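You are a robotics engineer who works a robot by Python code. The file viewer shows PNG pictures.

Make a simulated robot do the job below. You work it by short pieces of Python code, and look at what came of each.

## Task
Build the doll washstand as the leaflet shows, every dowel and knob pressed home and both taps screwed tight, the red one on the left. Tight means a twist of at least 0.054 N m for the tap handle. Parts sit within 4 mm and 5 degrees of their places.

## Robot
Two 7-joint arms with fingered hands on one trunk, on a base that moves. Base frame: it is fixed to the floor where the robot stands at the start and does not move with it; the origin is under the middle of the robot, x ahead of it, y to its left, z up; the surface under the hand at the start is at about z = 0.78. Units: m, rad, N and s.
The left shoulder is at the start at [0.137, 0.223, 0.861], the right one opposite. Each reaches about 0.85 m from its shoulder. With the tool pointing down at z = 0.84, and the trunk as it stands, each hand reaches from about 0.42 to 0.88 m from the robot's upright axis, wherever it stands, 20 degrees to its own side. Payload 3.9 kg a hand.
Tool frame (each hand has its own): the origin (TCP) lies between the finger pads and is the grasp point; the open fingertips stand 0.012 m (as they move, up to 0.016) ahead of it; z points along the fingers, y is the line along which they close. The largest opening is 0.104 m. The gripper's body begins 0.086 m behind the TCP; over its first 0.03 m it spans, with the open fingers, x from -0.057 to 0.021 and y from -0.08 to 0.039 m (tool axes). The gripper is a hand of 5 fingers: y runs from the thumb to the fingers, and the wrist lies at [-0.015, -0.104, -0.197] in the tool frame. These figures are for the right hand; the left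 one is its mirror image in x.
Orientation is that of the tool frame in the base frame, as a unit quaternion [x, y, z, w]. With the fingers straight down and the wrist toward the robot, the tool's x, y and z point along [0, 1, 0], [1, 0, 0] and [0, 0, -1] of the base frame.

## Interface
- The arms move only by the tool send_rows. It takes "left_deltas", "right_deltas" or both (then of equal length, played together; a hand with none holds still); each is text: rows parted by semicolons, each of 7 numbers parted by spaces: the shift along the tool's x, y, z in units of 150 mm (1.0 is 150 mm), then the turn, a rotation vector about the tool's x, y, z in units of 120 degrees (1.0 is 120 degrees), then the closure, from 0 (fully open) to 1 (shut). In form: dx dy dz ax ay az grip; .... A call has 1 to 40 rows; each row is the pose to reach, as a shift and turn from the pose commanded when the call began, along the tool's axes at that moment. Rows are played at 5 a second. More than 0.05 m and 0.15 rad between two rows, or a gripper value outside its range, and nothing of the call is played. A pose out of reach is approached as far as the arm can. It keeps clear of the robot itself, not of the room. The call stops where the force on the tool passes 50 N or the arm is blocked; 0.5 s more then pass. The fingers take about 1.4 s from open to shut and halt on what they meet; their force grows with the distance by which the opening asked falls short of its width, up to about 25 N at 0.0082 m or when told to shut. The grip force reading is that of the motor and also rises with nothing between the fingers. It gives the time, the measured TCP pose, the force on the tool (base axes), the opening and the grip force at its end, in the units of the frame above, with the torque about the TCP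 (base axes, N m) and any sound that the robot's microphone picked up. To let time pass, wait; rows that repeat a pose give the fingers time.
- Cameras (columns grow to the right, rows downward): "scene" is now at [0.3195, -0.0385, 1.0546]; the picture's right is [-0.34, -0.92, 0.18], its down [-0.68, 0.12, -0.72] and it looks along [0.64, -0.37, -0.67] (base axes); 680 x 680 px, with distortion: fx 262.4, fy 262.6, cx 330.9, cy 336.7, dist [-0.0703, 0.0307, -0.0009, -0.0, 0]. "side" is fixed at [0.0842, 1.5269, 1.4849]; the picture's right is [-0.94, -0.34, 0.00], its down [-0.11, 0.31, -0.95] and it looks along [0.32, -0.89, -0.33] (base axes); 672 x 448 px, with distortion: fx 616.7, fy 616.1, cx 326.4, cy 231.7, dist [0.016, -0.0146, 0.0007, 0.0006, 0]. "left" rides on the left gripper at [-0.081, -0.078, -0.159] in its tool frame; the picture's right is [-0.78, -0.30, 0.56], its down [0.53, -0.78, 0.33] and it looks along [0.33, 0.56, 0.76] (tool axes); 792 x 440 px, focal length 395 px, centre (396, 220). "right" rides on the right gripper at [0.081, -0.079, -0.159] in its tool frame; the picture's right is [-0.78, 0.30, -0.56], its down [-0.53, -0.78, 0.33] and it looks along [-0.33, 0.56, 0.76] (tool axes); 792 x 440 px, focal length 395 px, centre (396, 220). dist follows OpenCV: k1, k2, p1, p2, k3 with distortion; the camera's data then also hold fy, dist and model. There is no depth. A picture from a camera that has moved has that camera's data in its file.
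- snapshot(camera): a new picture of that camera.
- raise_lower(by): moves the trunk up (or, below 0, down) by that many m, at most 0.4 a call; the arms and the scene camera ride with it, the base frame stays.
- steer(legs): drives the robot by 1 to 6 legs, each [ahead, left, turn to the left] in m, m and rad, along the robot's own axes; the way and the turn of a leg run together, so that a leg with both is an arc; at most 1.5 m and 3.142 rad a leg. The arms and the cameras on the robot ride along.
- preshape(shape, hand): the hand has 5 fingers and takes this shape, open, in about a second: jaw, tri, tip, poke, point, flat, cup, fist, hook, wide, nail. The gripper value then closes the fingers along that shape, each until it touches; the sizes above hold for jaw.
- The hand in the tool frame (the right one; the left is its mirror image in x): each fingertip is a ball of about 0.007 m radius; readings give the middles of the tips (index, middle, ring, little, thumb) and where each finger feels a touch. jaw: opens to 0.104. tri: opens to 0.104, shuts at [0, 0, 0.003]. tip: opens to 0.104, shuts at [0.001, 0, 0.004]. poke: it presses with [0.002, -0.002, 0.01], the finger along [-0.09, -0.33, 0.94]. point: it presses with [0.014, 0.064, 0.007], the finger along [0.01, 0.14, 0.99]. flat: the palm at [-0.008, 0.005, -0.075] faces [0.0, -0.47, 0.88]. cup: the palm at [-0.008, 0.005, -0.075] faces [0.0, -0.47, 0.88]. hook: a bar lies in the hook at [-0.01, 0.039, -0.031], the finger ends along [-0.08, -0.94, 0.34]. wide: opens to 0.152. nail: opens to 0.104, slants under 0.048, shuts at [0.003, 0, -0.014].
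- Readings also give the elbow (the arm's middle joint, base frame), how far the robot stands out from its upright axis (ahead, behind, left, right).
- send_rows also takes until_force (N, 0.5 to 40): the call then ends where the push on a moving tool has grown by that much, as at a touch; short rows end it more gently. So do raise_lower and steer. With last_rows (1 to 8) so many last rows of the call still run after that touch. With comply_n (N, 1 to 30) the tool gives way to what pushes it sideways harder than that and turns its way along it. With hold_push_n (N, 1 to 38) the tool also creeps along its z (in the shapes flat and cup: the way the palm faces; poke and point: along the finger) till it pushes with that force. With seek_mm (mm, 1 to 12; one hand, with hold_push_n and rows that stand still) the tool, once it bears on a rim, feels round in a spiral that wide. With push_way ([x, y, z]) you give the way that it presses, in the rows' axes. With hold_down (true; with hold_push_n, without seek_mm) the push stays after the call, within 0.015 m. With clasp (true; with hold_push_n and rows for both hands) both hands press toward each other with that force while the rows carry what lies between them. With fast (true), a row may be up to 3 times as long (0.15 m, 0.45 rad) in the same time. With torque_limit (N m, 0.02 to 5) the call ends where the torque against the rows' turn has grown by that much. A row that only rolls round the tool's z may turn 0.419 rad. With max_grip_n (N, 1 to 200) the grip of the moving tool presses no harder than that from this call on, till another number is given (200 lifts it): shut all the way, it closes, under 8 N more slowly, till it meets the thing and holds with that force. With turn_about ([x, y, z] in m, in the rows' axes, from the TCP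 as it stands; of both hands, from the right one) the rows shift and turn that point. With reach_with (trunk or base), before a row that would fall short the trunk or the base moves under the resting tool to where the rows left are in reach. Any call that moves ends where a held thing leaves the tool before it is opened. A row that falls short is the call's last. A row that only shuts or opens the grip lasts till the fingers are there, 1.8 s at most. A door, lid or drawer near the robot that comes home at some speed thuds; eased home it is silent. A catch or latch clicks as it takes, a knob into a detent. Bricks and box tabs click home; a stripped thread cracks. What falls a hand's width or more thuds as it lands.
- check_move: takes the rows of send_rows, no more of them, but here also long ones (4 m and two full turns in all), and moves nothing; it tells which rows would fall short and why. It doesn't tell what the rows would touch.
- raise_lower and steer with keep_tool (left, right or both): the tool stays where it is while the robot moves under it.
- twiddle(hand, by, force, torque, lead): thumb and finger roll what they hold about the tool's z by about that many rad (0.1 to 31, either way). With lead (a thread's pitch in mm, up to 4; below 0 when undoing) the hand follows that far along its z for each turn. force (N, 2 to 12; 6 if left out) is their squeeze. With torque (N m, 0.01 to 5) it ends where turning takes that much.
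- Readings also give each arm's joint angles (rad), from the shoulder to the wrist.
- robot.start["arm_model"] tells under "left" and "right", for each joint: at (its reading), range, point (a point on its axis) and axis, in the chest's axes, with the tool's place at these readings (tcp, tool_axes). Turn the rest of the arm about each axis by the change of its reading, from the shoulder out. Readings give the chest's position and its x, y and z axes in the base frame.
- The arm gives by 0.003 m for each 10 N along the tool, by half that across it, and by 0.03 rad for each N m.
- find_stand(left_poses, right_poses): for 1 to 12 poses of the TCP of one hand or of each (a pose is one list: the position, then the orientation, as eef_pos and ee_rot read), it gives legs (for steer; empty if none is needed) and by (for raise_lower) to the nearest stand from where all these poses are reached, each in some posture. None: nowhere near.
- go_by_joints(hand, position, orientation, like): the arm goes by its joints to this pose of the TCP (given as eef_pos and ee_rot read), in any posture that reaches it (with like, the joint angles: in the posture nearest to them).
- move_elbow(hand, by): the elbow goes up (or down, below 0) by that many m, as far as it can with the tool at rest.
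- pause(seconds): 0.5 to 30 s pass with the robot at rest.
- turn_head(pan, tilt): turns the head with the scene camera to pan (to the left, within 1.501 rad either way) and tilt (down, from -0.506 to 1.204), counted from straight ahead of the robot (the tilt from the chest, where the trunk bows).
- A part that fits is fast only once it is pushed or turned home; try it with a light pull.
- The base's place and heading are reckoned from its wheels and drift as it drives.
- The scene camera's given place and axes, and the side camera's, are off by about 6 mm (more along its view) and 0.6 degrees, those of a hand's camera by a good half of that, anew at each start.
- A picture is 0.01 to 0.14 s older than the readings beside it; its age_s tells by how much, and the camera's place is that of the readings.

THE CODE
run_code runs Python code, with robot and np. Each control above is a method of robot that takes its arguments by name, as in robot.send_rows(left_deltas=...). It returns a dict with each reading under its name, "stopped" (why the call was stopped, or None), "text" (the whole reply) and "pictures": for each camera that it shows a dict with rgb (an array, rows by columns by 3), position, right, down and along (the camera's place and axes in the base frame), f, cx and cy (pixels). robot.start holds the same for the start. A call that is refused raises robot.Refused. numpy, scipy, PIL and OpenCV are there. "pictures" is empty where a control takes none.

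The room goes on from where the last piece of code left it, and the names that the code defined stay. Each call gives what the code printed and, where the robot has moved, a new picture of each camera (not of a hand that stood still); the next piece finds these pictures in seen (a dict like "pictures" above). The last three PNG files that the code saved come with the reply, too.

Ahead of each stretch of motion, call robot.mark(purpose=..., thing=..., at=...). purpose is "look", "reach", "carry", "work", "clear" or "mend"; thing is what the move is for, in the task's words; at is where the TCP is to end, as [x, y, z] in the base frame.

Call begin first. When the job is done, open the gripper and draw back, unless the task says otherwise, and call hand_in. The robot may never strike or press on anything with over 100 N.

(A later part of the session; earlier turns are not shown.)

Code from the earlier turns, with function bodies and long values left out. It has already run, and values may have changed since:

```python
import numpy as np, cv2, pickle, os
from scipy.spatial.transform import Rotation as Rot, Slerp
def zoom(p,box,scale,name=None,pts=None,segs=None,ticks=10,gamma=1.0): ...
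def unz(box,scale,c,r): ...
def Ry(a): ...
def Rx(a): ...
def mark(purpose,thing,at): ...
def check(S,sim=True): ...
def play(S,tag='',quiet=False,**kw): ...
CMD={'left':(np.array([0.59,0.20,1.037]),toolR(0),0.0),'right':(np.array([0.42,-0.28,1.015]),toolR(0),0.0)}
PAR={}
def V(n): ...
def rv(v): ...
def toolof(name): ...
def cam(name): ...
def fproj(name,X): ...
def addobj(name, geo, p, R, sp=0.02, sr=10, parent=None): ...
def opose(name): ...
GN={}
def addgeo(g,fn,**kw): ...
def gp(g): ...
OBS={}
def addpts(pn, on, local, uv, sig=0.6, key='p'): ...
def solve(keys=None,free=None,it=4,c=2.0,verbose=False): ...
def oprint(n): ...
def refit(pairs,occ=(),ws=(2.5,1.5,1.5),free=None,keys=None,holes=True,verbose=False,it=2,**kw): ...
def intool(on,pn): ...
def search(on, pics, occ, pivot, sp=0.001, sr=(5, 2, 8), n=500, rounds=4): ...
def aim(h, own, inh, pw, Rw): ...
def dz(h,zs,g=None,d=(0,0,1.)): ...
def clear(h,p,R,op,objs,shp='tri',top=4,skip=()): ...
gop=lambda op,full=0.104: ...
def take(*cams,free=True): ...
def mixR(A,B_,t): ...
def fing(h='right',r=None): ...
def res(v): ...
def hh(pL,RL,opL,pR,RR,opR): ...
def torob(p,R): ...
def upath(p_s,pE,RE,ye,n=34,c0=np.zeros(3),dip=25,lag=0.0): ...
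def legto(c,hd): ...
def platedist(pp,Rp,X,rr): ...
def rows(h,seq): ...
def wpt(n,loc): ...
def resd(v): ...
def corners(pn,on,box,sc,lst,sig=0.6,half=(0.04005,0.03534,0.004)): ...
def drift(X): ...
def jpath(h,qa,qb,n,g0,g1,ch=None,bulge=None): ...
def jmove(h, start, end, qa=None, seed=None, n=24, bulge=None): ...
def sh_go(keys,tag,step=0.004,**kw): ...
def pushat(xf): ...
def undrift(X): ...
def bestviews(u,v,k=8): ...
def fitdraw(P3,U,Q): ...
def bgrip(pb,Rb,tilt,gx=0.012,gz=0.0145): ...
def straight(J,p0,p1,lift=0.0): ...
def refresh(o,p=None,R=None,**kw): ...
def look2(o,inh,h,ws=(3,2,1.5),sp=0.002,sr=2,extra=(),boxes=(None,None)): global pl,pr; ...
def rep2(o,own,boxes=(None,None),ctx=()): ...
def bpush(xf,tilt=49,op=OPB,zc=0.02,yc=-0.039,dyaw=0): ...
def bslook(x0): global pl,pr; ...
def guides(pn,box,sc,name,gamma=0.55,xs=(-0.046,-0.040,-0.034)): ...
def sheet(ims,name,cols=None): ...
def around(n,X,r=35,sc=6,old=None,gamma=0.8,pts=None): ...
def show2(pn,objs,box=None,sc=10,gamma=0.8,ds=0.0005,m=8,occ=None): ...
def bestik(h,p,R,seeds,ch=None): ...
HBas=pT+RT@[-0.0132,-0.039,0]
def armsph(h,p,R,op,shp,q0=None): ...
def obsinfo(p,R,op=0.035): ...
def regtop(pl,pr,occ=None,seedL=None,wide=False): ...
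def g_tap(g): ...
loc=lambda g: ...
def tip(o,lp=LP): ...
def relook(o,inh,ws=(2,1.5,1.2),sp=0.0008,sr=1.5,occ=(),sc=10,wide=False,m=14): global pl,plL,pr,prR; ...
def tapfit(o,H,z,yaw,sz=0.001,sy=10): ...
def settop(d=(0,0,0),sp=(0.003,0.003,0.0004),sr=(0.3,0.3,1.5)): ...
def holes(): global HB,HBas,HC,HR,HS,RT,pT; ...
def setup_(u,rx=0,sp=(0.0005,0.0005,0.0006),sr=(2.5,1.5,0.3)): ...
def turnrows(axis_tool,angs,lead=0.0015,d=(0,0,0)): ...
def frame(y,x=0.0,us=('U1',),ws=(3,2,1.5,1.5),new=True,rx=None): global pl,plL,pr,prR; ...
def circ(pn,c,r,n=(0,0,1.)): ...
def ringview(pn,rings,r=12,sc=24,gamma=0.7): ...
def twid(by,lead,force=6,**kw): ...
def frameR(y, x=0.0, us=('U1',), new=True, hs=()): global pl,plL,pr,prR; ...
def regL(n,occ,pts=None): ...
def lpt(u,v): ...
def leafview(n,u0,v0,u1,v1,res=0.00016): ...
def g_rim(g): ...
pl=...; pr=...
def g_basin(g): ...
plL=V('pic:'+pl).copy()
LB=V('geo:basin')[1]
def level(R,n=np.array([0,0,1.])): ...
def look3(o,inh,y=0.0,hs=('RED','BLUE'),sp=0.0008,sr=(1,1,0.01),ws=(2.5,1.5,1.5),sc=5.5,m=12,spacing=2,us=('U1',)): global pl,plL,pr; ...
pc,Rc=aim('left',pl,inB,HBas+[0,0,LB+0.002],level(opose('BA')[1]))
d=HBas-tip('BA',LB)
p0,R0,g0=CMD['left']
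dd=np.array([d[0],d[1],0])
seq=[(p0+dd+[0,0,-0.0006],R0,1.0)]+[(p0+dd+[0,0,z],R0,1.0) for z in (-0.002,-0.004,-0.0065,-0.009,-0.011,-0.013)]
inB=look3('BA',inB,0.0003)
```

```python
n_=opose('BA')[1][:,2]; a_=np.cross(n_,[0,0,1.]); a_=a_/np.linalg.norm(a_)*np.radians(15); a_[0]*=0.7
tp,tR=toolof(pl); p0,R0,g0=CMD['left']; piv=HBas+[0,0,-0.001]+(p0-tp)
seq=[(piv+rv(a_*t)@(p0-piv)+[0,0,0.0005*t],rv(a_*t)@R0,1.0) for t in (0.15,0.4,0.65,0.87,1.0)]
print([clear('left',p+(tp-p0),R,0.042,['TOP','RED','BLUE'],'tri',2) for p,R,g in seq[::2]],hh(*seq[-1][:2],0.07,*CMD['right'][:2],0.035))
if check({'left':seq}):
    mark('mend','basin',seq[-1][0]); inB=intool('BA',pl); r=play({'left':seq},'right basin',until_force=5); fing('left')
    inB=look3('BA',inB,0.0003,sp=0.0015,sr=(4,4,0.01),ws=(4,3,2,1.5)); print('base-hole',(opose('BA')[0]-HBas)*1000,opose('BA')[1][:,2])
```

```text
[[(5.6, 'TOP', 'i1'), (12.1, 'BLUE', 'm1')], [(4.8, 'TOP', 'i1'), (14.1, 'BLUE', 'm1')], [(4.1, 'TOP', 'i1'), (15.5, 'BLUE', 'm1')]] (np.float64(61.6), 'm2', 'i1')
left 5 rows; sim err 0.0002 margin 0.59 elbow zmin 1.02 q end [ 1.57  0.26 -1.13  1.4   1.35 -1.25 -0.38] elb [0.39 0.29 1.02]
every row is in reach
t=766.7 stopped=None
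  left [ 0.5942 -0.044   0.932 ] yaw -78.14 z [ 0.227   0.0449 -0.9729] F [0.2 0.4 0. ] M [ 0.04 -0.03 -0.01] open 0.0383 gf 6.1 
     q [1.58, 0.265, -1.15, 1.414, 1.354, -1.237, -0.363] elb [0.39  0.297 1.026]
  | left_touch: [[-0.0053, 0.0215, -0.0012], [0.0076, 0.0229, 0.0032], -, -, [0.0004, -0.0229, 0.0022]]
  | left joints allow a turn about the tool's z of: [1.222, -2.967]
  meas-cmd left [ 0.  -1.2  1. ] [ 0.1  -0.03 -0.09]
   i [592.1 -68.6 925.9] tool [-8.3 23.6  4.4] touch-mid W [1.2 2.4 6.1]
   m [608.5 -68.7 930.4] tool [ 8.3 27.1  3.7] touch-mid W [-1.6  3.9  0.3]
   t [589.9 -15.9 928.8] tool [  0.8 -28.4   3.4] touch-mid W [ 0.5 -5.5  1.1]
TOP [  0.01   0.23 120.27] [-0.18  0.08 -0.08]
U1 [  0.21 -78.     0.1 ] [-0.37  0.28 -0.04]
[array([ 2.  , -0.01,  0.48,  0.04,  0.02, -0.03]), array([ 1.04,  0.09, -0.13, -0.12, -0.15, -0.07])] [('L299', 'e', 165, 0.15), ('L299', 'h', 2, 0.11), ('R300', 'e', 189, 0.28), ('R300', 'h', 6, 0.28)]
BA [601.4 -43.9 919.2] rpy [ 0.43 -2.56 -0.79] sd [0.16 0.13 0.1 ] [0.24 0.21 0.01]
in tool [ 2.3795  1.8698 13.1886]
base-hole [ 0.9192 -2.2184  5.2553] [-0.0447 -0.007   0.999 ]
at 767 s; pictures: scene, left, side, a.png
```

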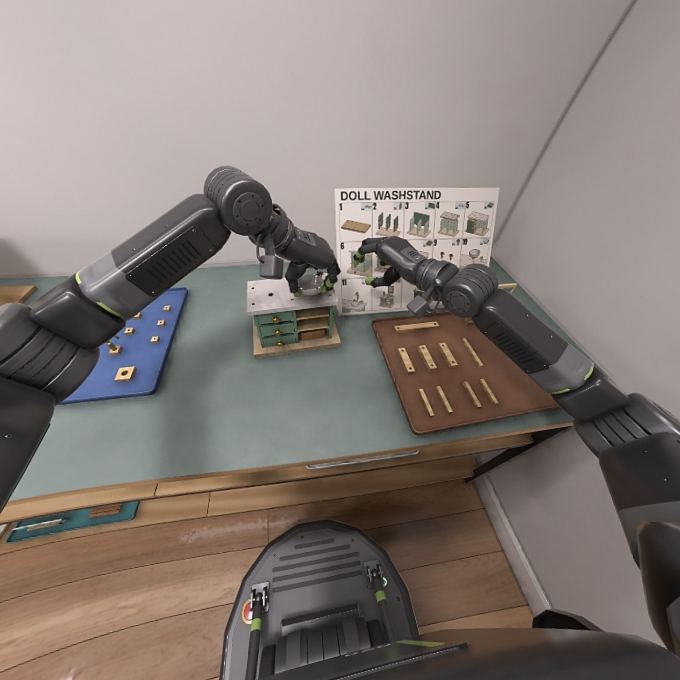

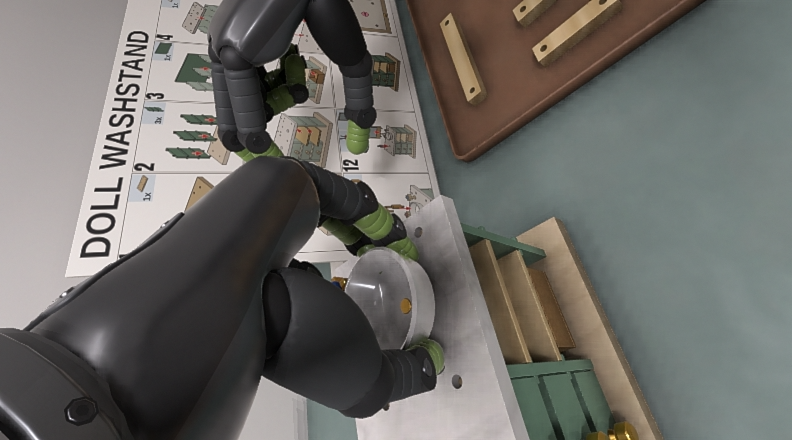

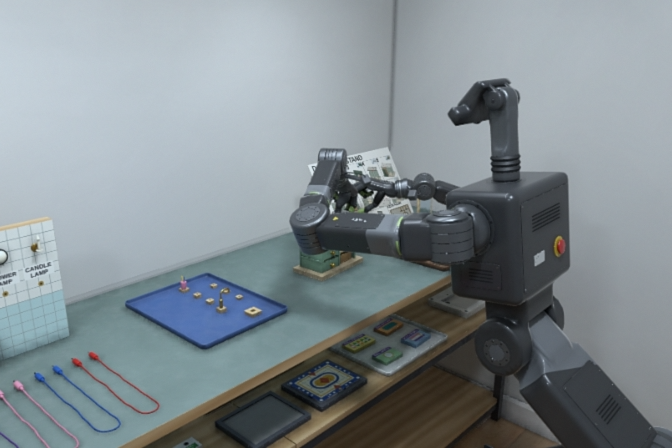

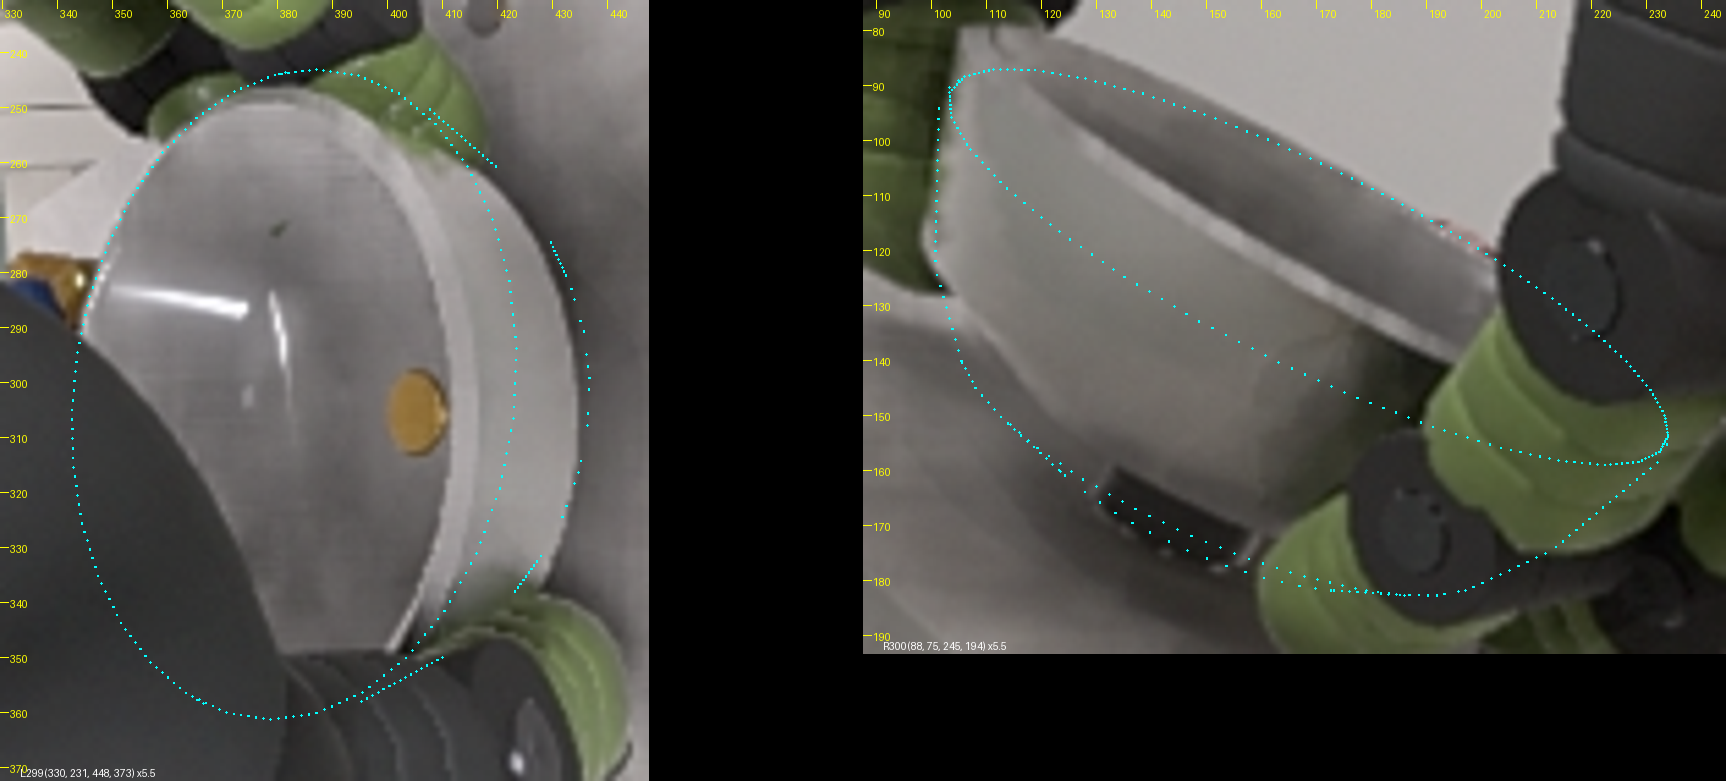

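```python
def basfit(p,R,drain=None,sp=0.0015,sr=3):
    refresh('BA',p,R,sp=0.003,sr=[6,6,0.01])
    if drain is not None: addpts(pl,'BA',[(0,0,0.0032)],[drain],0.4)
    search('BA',[pl,pr],['BA','TOP'],p+[0,0,0.008],sp=sp,sr=(sr,sr,0.001),n=300,rounds=3)
    refit([(n,'BA') for n in (pl,pr)],occ=['BA','TOP'],ws=(3,2,1.5),free=['obj:BA'],spacing=2,verbose=True); oprint('BA'); print('base-hole',(opose('BA')[0]-HBas)*1000,'tip-hole',(tip('BA',LB)-HBas)*1000,opose('BA')[1][:,2],intool('BA',pl)[0]*1000)
    sheet([show2(n,['BA'],m=12,sc=5.5,ds=0.001,occ=['BA','TOP']) for n in (pl,pr)],'a.png')
basfit(HBas+[0.0005,0,0.006],Ry(6)@Rx(-3),unz((330,231),5.5,416,411))
sheet([ringview(pr,[(HBas,0.006)],r=25,sc=16,gamma=0.5)],'b.png')
```

```text
('L299', 'BA', 'p') 2 med 0.90 px, >1px: 1
('L299', 'BA', 'e') 68 med 0.98 px, >1px: 33
('R300', 'BA', 'e') 167 med 0.57 px, >1px: 36
BA [598.6 -42.7 921.8] rpy [-0.45  6.11  0.29] sd [0.08 0.08 0.04] [0.1  0.1  0.01]
base-hole [-1.8859 -0.9984  7.9227] tip-hole [-2.6785 -1.0603  0.511 ] [0.1063 0.0083 0.9943] [ 0.5668  0.1075 10.0135]
at 767 s; pictures: a.png, b.png
```

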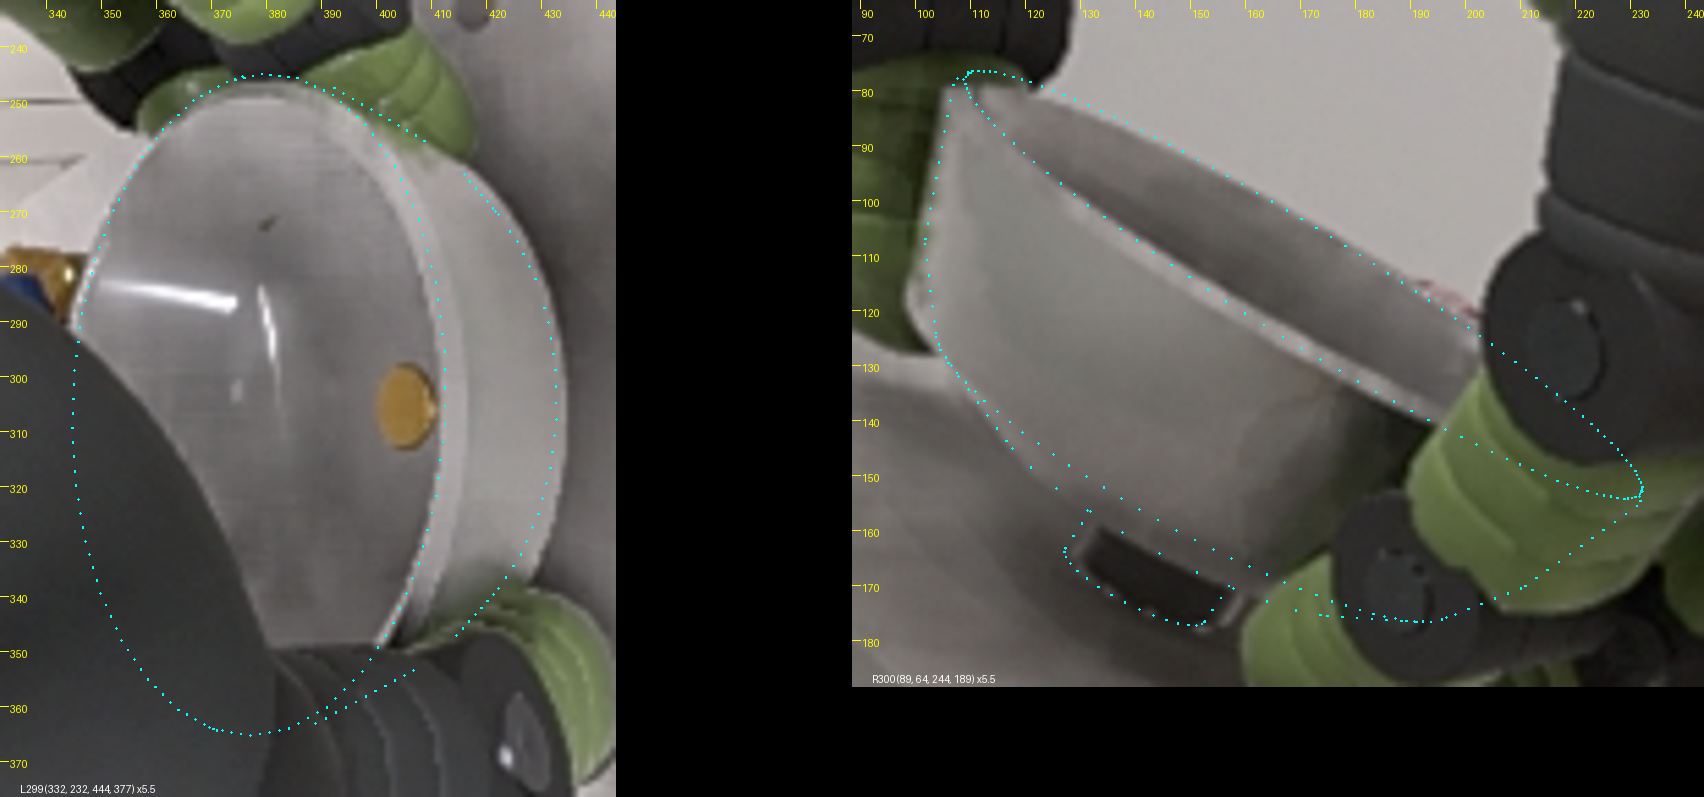

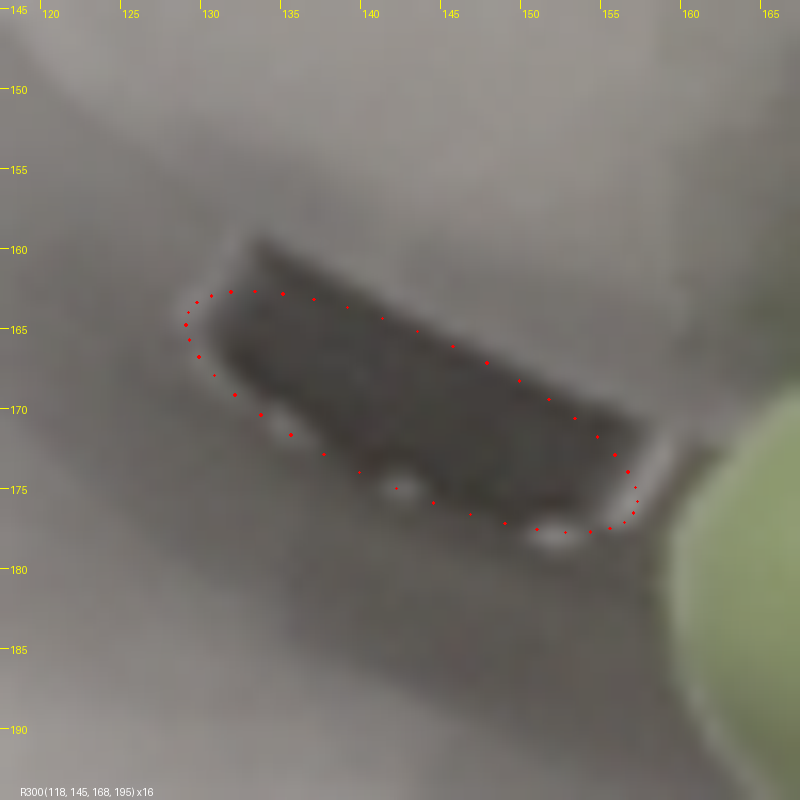

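```python
def g_basin(g): return dict(lathe=[[(g['rp'],-g['lp']),(g['rp'],0),(g['r0'],0),(g['r2'],g['z2']),(g['R'],g['H'])]],noring=(1,3),rings=[((0,0,g['H']+0.0001),(0,0,1),g['R']-g['t'])])
addgeo('basin',g_basin,rp=(5.6,0.2),lp=(7.4,0.7),r0=(16,2),r2=(24,1),z2=(6,2),R=(27.9,0.3),H=(22,0.01),t=(2.2,0.5))
for k in [k for k in OBS if k[1]=='BA']: OBS.pop(k)
addobj('BAa','basin',np.array([0.6004,-0.0432,0.9333]),Rot.from_euler('xyz',[1.25,-0.58,-48.17],degrees=True).as_matrix(),sp=0.0005,sr=[0.5,0.5,0.01])
addobj('BAb','basin',np.array([0.5996,-0.0412,0.9231]),Rot.from_euler('xyz',[0,-0.28,-48.17],degrees=True).as_matrix(),sp=0.0005,sr=[0.5,0.5,0.01])
addobj('BAc','basin',np.array([0.5999,-0.0427,0.918]),Rot.from_euler('xyz',[-4.6,15.2,-1.16],degrees=True).as_matrix(),sp=0.001,sr=[2,2,0.01])
prs=[('L293','BAa'),('R294','BAa'),('L295','BAb'),('R296','BAb'),('L297','BAc'),('R298','BAc')]
refit(prs,occ={n:[o,'TOP'] for n,o in prs},ws=(3,2,1.5,1.5),free=['obj:BAa','obj:BAb','obj:BAc','geo:basin'],spacing=2,verbose=True); print(gp('basin')); LB=V('geo:basin')[1]
for o in ('BAa','BAb','BAc'): oprint(o)
sheet([show2(n,[o],m=12,sc=4.5,ds=0.001,occ=[o,'TOP']) for n,o in prs[2:]],'b.png',2)
refresh('BA',HBas+[-0.0003,-0.0003,0.0065],Ry(6),sp=0.002,sr=[3,3,0.01]); addpts(pl,'BA',[(0,0,0.0032)],[unz((330,231),5.5,416,411)],0.4)
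solve([(pl,'BA','p')],['obj:BA'])
refit([(n,'BA') for n in (pl,pr)],occ=['BA','TOP'],ws=(2.5,2,1.5),free=['obj:BA'],spacing=2,verbose=True); oprint('BA'); print('base-hole',(opose('BA')[0]-HBas)*1000,'tip-hole',(tip('BA',LB)-HBas)*1000,opose('BA')[1][:,2],intool('BA',pl)[0]*1000)
sheet([show2(n,['BA'],m=12,sc=5.5,ds=0.001,occ=['BA','TOP']) for n in (pl,pr)],'a.png')
```

```text
('L293', 'BAa', 'e') 131 med 0.23 px, >1px: 5
('R294', 'BAa', 'e') 93 med 0.32 px, >1px: 11
('L295', 'BAb', 'e') 133 med 0.21 px, >1px: 2
('R296', 'BAb', 'e') 95 med 0.25 px, >1px: 11
('L297', 'BAc', 'e') 126 med 0.44 px, >1px: 16
('R298', 'BAc', 'e') 60 med 0.37 px, >1px: 1
('L293', 'BAa', 'e') 131 med 0.23 px, >1px: 5
('R294', 'BAa', 'e') 92 med 0.32 px, >1px: 10
('L295', 'BAb', 'e') 132 med 0.21 px, >1px: 2
('R296', 'BAb', 'e') 95 med 0.25 px, >1px: 14
('L297', 'BAc', 'e') 123 med 0.45 px, >1px: 14
('R298', 'BAc', 'e') 59 med 0.35 px, >1px: 1
{'rp': 5.49, 'lp': 7.54, 'r0': 13.69, 'r2': 23.46, 'z2': 6.51, 'R': 28.16, 'H': 22.0, 't': 1.96}
BAa [600.8 -42.9 933. ] rpy [  0.94  -0.15 -48.17] sd [0.08 0.1  0.08] [0.22 0.18 0.01]
BAb [599.8 -41.3 922.6] rpy [ -1.06   0.42 -48.17] sd [0.08 0.1  0.08] [0.21 0.17 0.01]
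BAc [600.2 -42.3 917.7] rpy [-3.86 15.99 -0.96] sd [0.12 0.12 0.08] [0.24 0.22 0.01]
('L299', 'BA', 'p') 2 med 0.07 px, >1px: 0
('L299', 'BA', 'e') 84 med 0.55 px, >1px: 23
('R300', 'BA', 'e') 55 med 0.45 px, >1px: 12
BA [600.2 -42.5 920.7] rpy [0.33 6.31 0.04] sd [0.1  0.1  0.08] [0.21 0.2  0.01]
base-hole [-0.2825 -0.8422  6.8203] tip-hole [-1.1108 -0.7993 -0.6731] [ 0.1099 -0.0057  0.9939] [ 1.8709  0.2804 11.4558]
at 767 s; pictures: b.png, a.png
```

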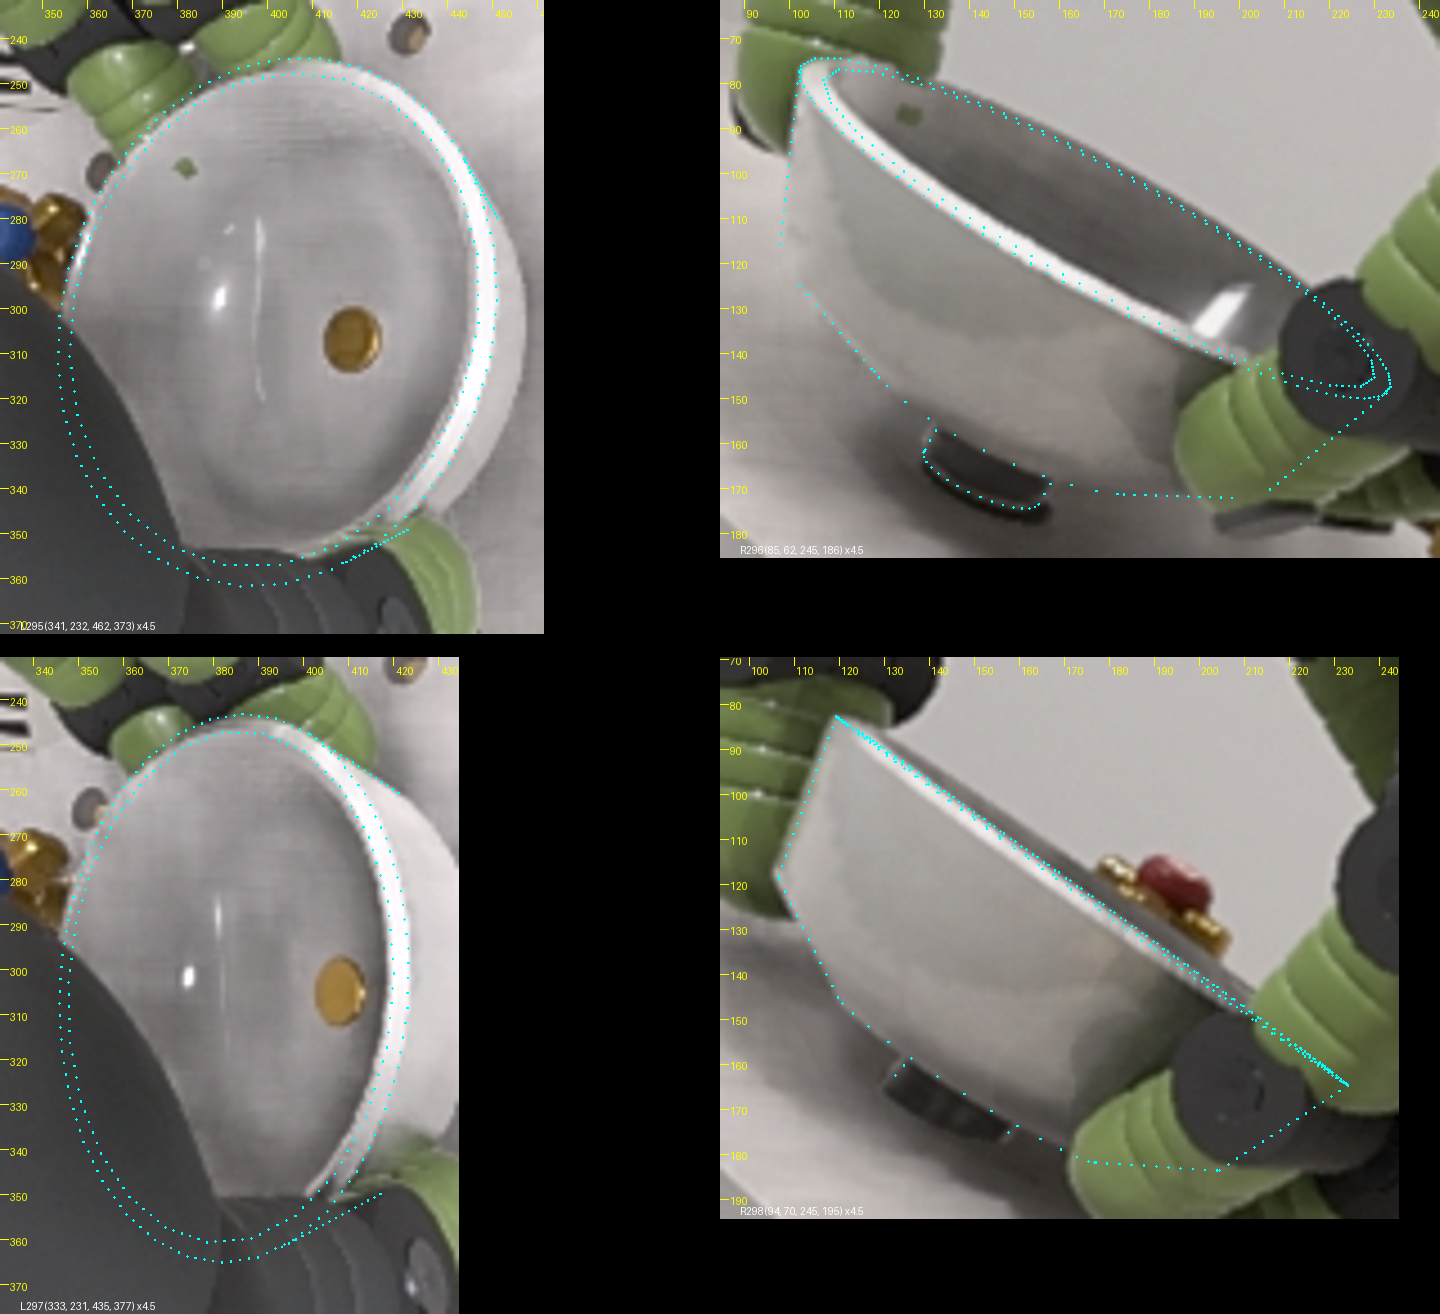

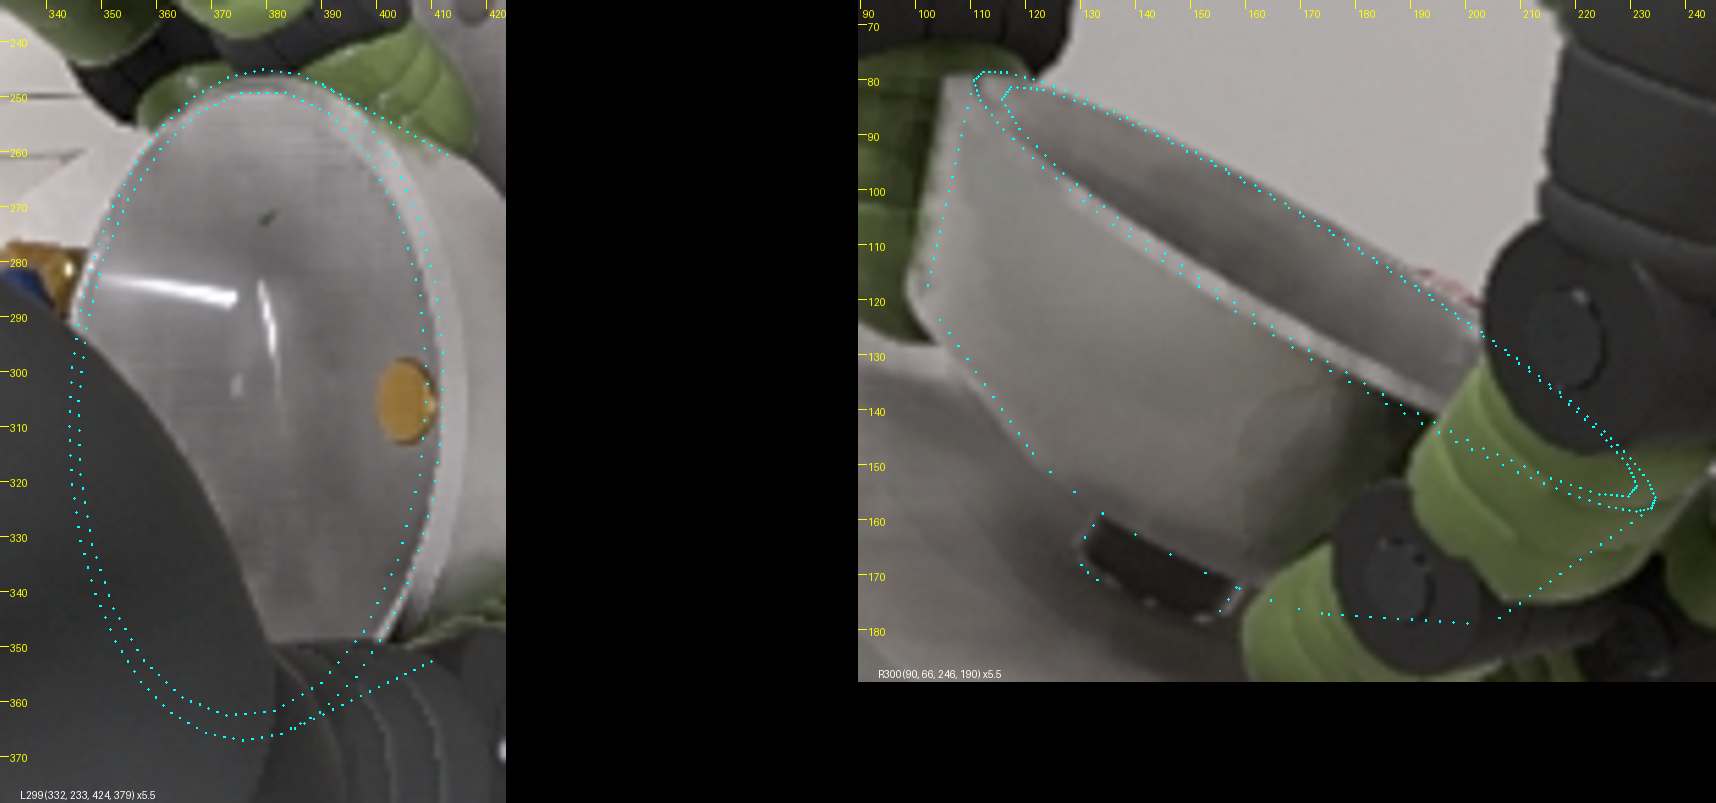

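```python
from scipy.optimize import least_squares
g=dict(zip(GN['basin'],V('geo:basin'))); t_=np.linspace(0,2*np.pi,721)
def ringl(r,z): return np.c_[r*np.cos(t_),r*np.sin(t_),z+0*t_]
def manfit(obs,p,R,pts=()):
    def f(v):
        Rr=rv([v[3],v[4],0])@R; pp=p+v[:3]; out=[]
        for n,r_,z_,uvs in obs:
            C=fproj(n,ringl(r_,z_)@Rr.T+pp); A,B_=C[:-1],C[1:]; T=(B_-A)/np.linalg.norm(B_-A,axis=1,keepdims=True)
            for u in uvs:
                i=np.argmin(np.linalg.norm((A+B_)/2-u,axis=1)); out.append(T[i,0]*(u-A[i])[1]-T[i,1]*(u-A[i])[0])
        for n,X,u in pts: out+=list(fproj(n,pp+Rr@np.array(X))-u)
        return np.array(out)
    s=least_squares(f,np.zeros(5),x_scale=[1e-3]*3+[0.02]*2,diff_step=None); print(np.round(s.fun,2)); return p+s.x[:3],rv([s.x[3],s.x[4],0])@R
UL=lambda q:unz((332,233),5.5,*q); UR=lambda q:unz((90,66),5.5,q[0]-858,q[1])
obs=[(pl,g['R'],g['H'],[UL(q) for q in ((467,410),(456,290),(418,180),(265,78),(163,148),(74,320),(441,570))]),
     (pr,g['R'],g['H'],[UR(q) for q in ((944,80),(1100,224),(1250,317),(1420,412),(1100,108),(1300,205),(1450,300))])]
p_,R_=manfit(obs,HBas+[0,0,0.006],Ry(4)@Rx(-3),[(pl,(0,0,0.0032),unz((330,231),5.5,416,411))])
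refresh('BA',p_,R_,sp=0.0005,sr=[0.7,0.7,0.01]); print('base-hole',(opose('BA')[0]-HBas)*1000,'tip-hole',(tip('BA',LB)-HBas)*1000,opose('BA')[1][:,2],intool('BA',pl)[0]*1000)
sheet([show2(n,['BA'],m=12,sc=5.5,ds=0.001,occ=['BA','TOP']) for n in (pl,pr)],'a.png')
```

```text
[ 0.23  0.29  0.44 -0.38 -2.05  0.43  0.15 -0.68 -0.04 -0.5  -0.05 -0.43  0.41  0.04  0.79  1.24]
base-hole [-1.0521 -0.0385  7.278 ] tip-hole [-1.6472 -0.1756 -0.2364] [0.0789 0.0182 0.9967] [ 1.4041 -0.6628 10.8725]
at 767 s; pictures: a.png
```

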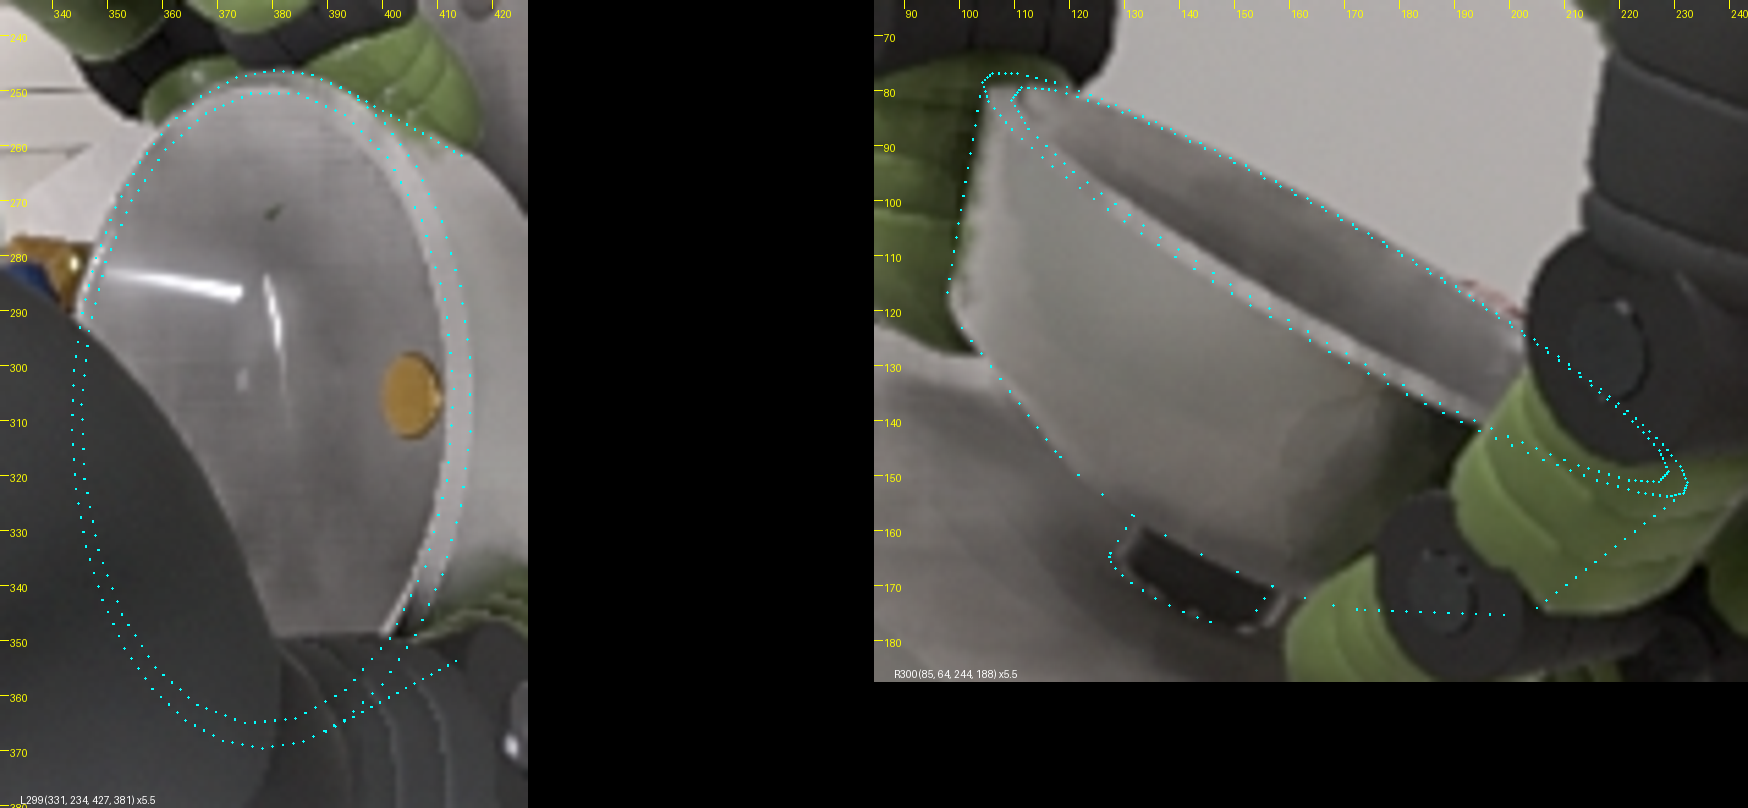

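```python
p0,R0,g0=CMD['left']; inB=intool('BA',pl); plo,pro=pl,pr
r=play({'left':[(p0+[0.0011,0.0002,0],R0,1.0),(p0+[0.0011,0.0002,-0.0012],R0,1.0),(p0+[0.0011,0.0002,-0.0024],R0,1.0)]},'basin ease',until_force=2.5); fing('left')
pl,pr=take('left','right'); frameR(0.0003,0,new=False,hs=['BA','RED','BLUE'])
sheet([zoom(cam(n),b,5,gamma=0.7) for n,b in ((plo,(335,235,445,365)),(pro,(90,66,215,196)),(pl,(335,235,445,365)),(pr,(90,66,215,196)))],'a.png',2)
```

```text
t=768.1 stopped=stopped in row 3 (left hand): the force on the tool changed by as much as was asked; the commanded pose now lies on the row's line, as far along as the tool got
  left [ 0.5943 -0.0443  0.9303] yaw -78.14 z [ 0.2252  0.0444 -0.9733] F [ 0.6 -0.3  1.4] M [-0.06  0.02  0.04] open 0.0383 gf 5.9 
     q [1.576, 0.265, -1.148, 1.407, 1.354, -1.236, -0.368] elb [0.389 0.295 1.028]
  | left_touch: [[-0.0096, 0.0222, 0.0065], [0.008, 0.0236, 0.0029], -, -, [0.0012, -0.0229, 0.0015]]
  | left joints allow a turn about the tool's z of: [1.222, -2.967]
  | stopped in row 3 (left hand): the force on the tool changed by as much as was asked; the commanded pose now lies on the row's line, as far along as the tool got
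  meas-cmd left [0. 0. 0.] [0. 0. 0.]
   i [592.2 -68.8 924.2] tool [-8.3 23.6  4.4] touch-mid W [-1.1  1.2 -2.3]
   m [608.6 -69.  928.7] tool [ 8.3 27.1  3.7] touch-mid W [-1.2  3.3  0.7]
   t [590.  -16.2 927.1] tool [  0.8 -28.4   3.4] touch-mid W [ 1.1 -5.4  2. ]
TOP [ -0.02   0.22 120.27] [-0.18  0.09 -0.08]
U1 [  0.22 -77.99   0.07] [-0.38  0.27 -0.05]
[array([ 2.37,  0.76,  0.28, -0.01, -0.04,  0.01]), array([ 1.03,  0.07, -0.21, -0.11, -0.14, -0.08])] [('L301', 'e', 167, 0.12), ('L301', 'h', 2, 0.2), ('R302', 'e', 192, 0.26), ('R302', 'h', 6, 0.61)]
at 768 s; pictures: scene, side, a.png
```

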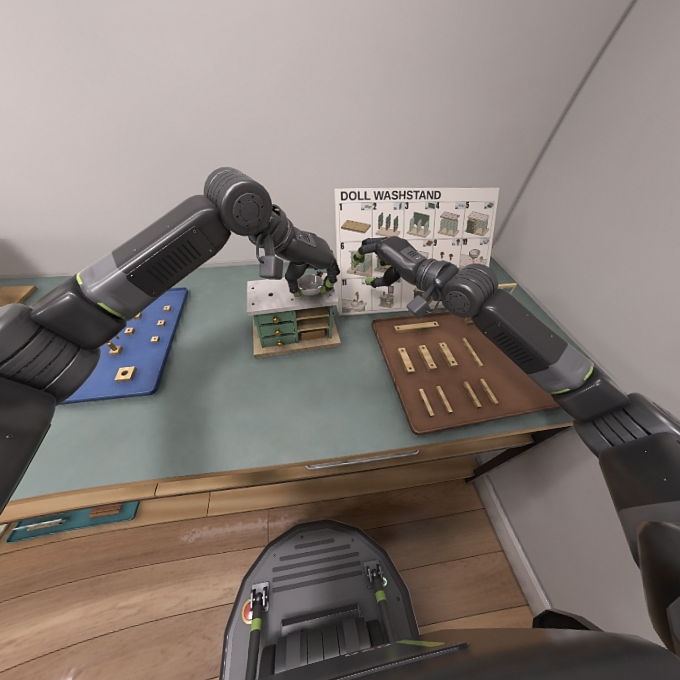

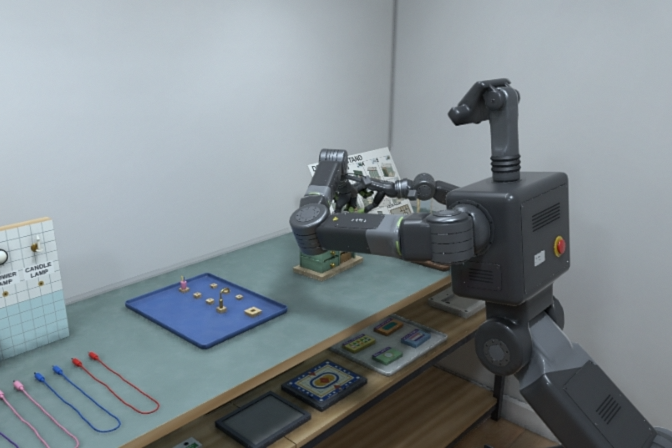

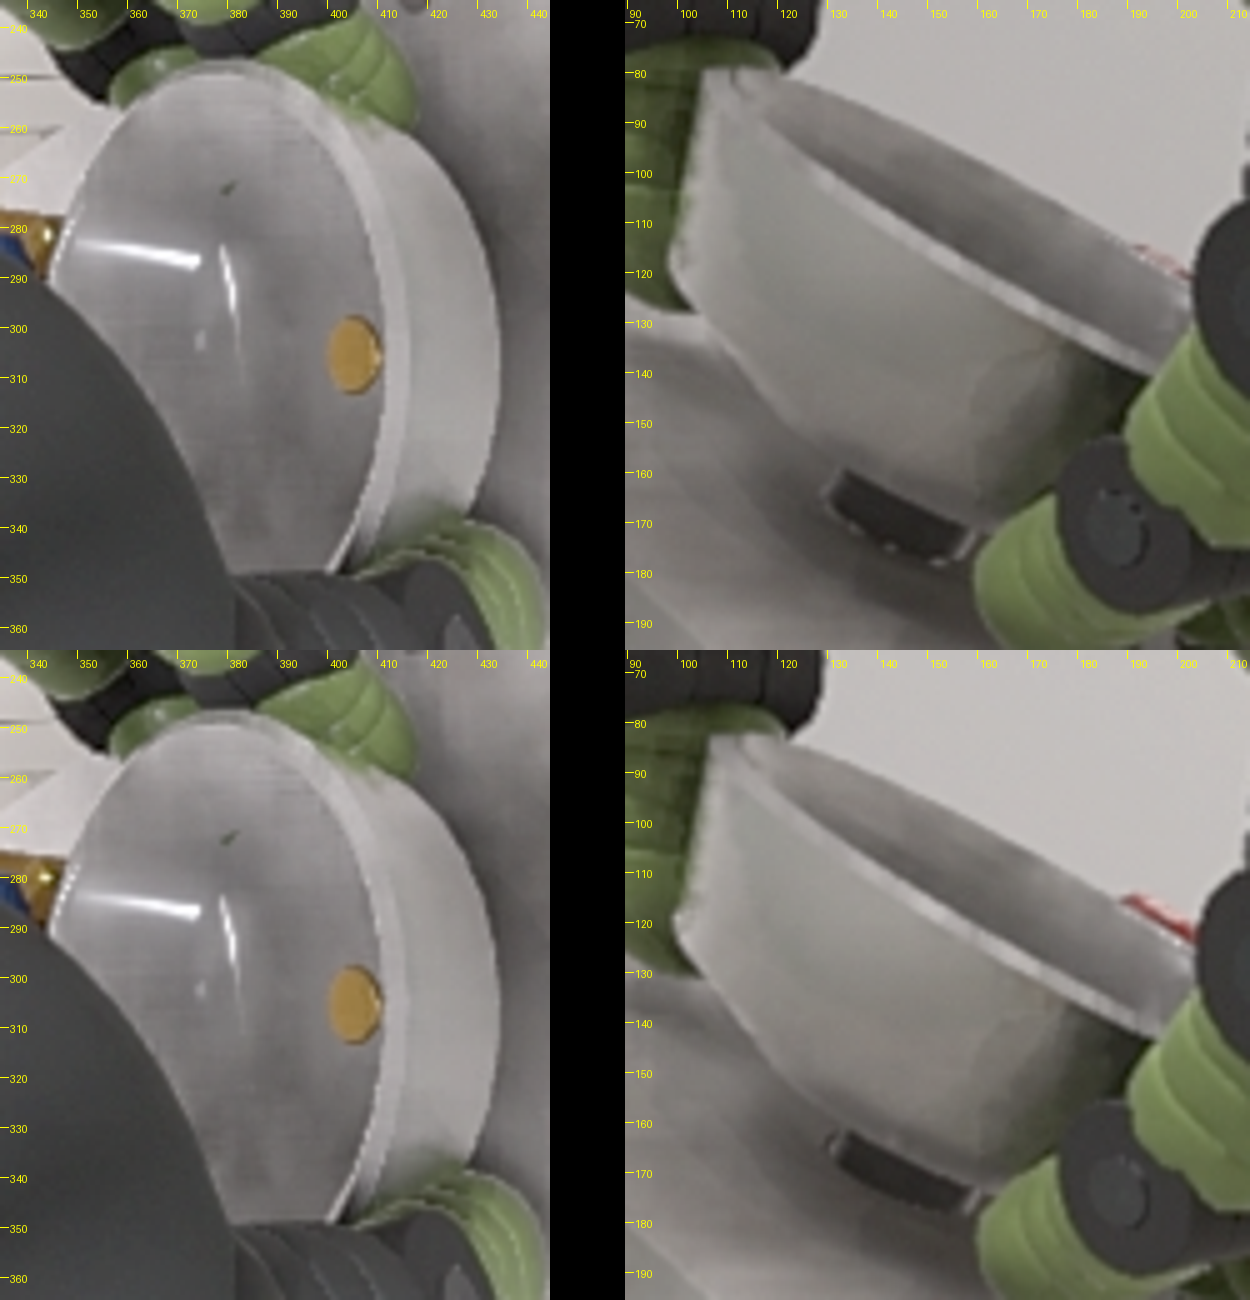

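```python
p0,R0,g0=CMD['left']; mark('carry','basin',p0)
play({'left':[(p0+[0,0,0.0008],R0,1.0)]},'ease',quiet=True)
r=play(dz('left',[0],g=gop(0.07)),'open basin'); print(r['left_fingertips'])
pl,pr=take('left','right'); refresh('BA',HBas+[0,0,0.0002],np.eye(3),sp=0.0007,sr=[1.5,1.5,0.01]); frameR(0.0003,0,new=False,hs=['BA','RED','BLUE']); refresh('BA',HBas+[0,0,0.0002],np.eye(3),sp=0.0007,sr=[1.5,1.5,0.01])
sheet([show2(n,['BA'],m=22,sc=5,ds=0.001,occ=['BA','TOP']) for n in (pl,pr)],'a.png')
```

```text
t=770.3 stopped=None
  left [ 0.5932 -0.043   0.9309] yaw -78.14 z [ 0.2252  0.0444 -0.9733] F [-1.4 -0.2  0.6] M [ 0.01  0.01 -0.01] open 0.0697 gf 0.1 
     q [1.578, 0.267, -1.148, 1.41, 1.354, -1.237, -0.365] elb [0.389 0.295 1.028]
  | left_mean force: [0.26, -0.16, -0.23]
  | right_mean force: [0.03, -0.32, 0.06]
  | left joints allow a turn about the tool's z of: [1.222, -2.967]
  meas-cmd left [-1.1  1.3 -0.2] [0. 0. 0.]
[[-0.0086, 0.0421, 0.0034], [0.0084, 0.0424, 0.004], [0.0255, -0.0067, -0.0554], [0.0368, -0.008, -0.0633], [0.0004, -0.0431, 0.0031]]
TOP [ -0.09   0.21 120.24] [-0.19  0.09 -0.07]
U1 [  0.21 -77.98   0.07] [-0.37  0.27 -0.05]
[array([ 2.55,  0.53,  0.26,  0.06, -0.09, -0.01]), array([ 1.08,  0.1 , -0.25, -0.11, -0.15, -0.09])] [('L303', 'e', 169, 0.13), ('R304', 'e', 196, 0.24)]
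at 770 s; pictures: scene, left, side, a.png
```

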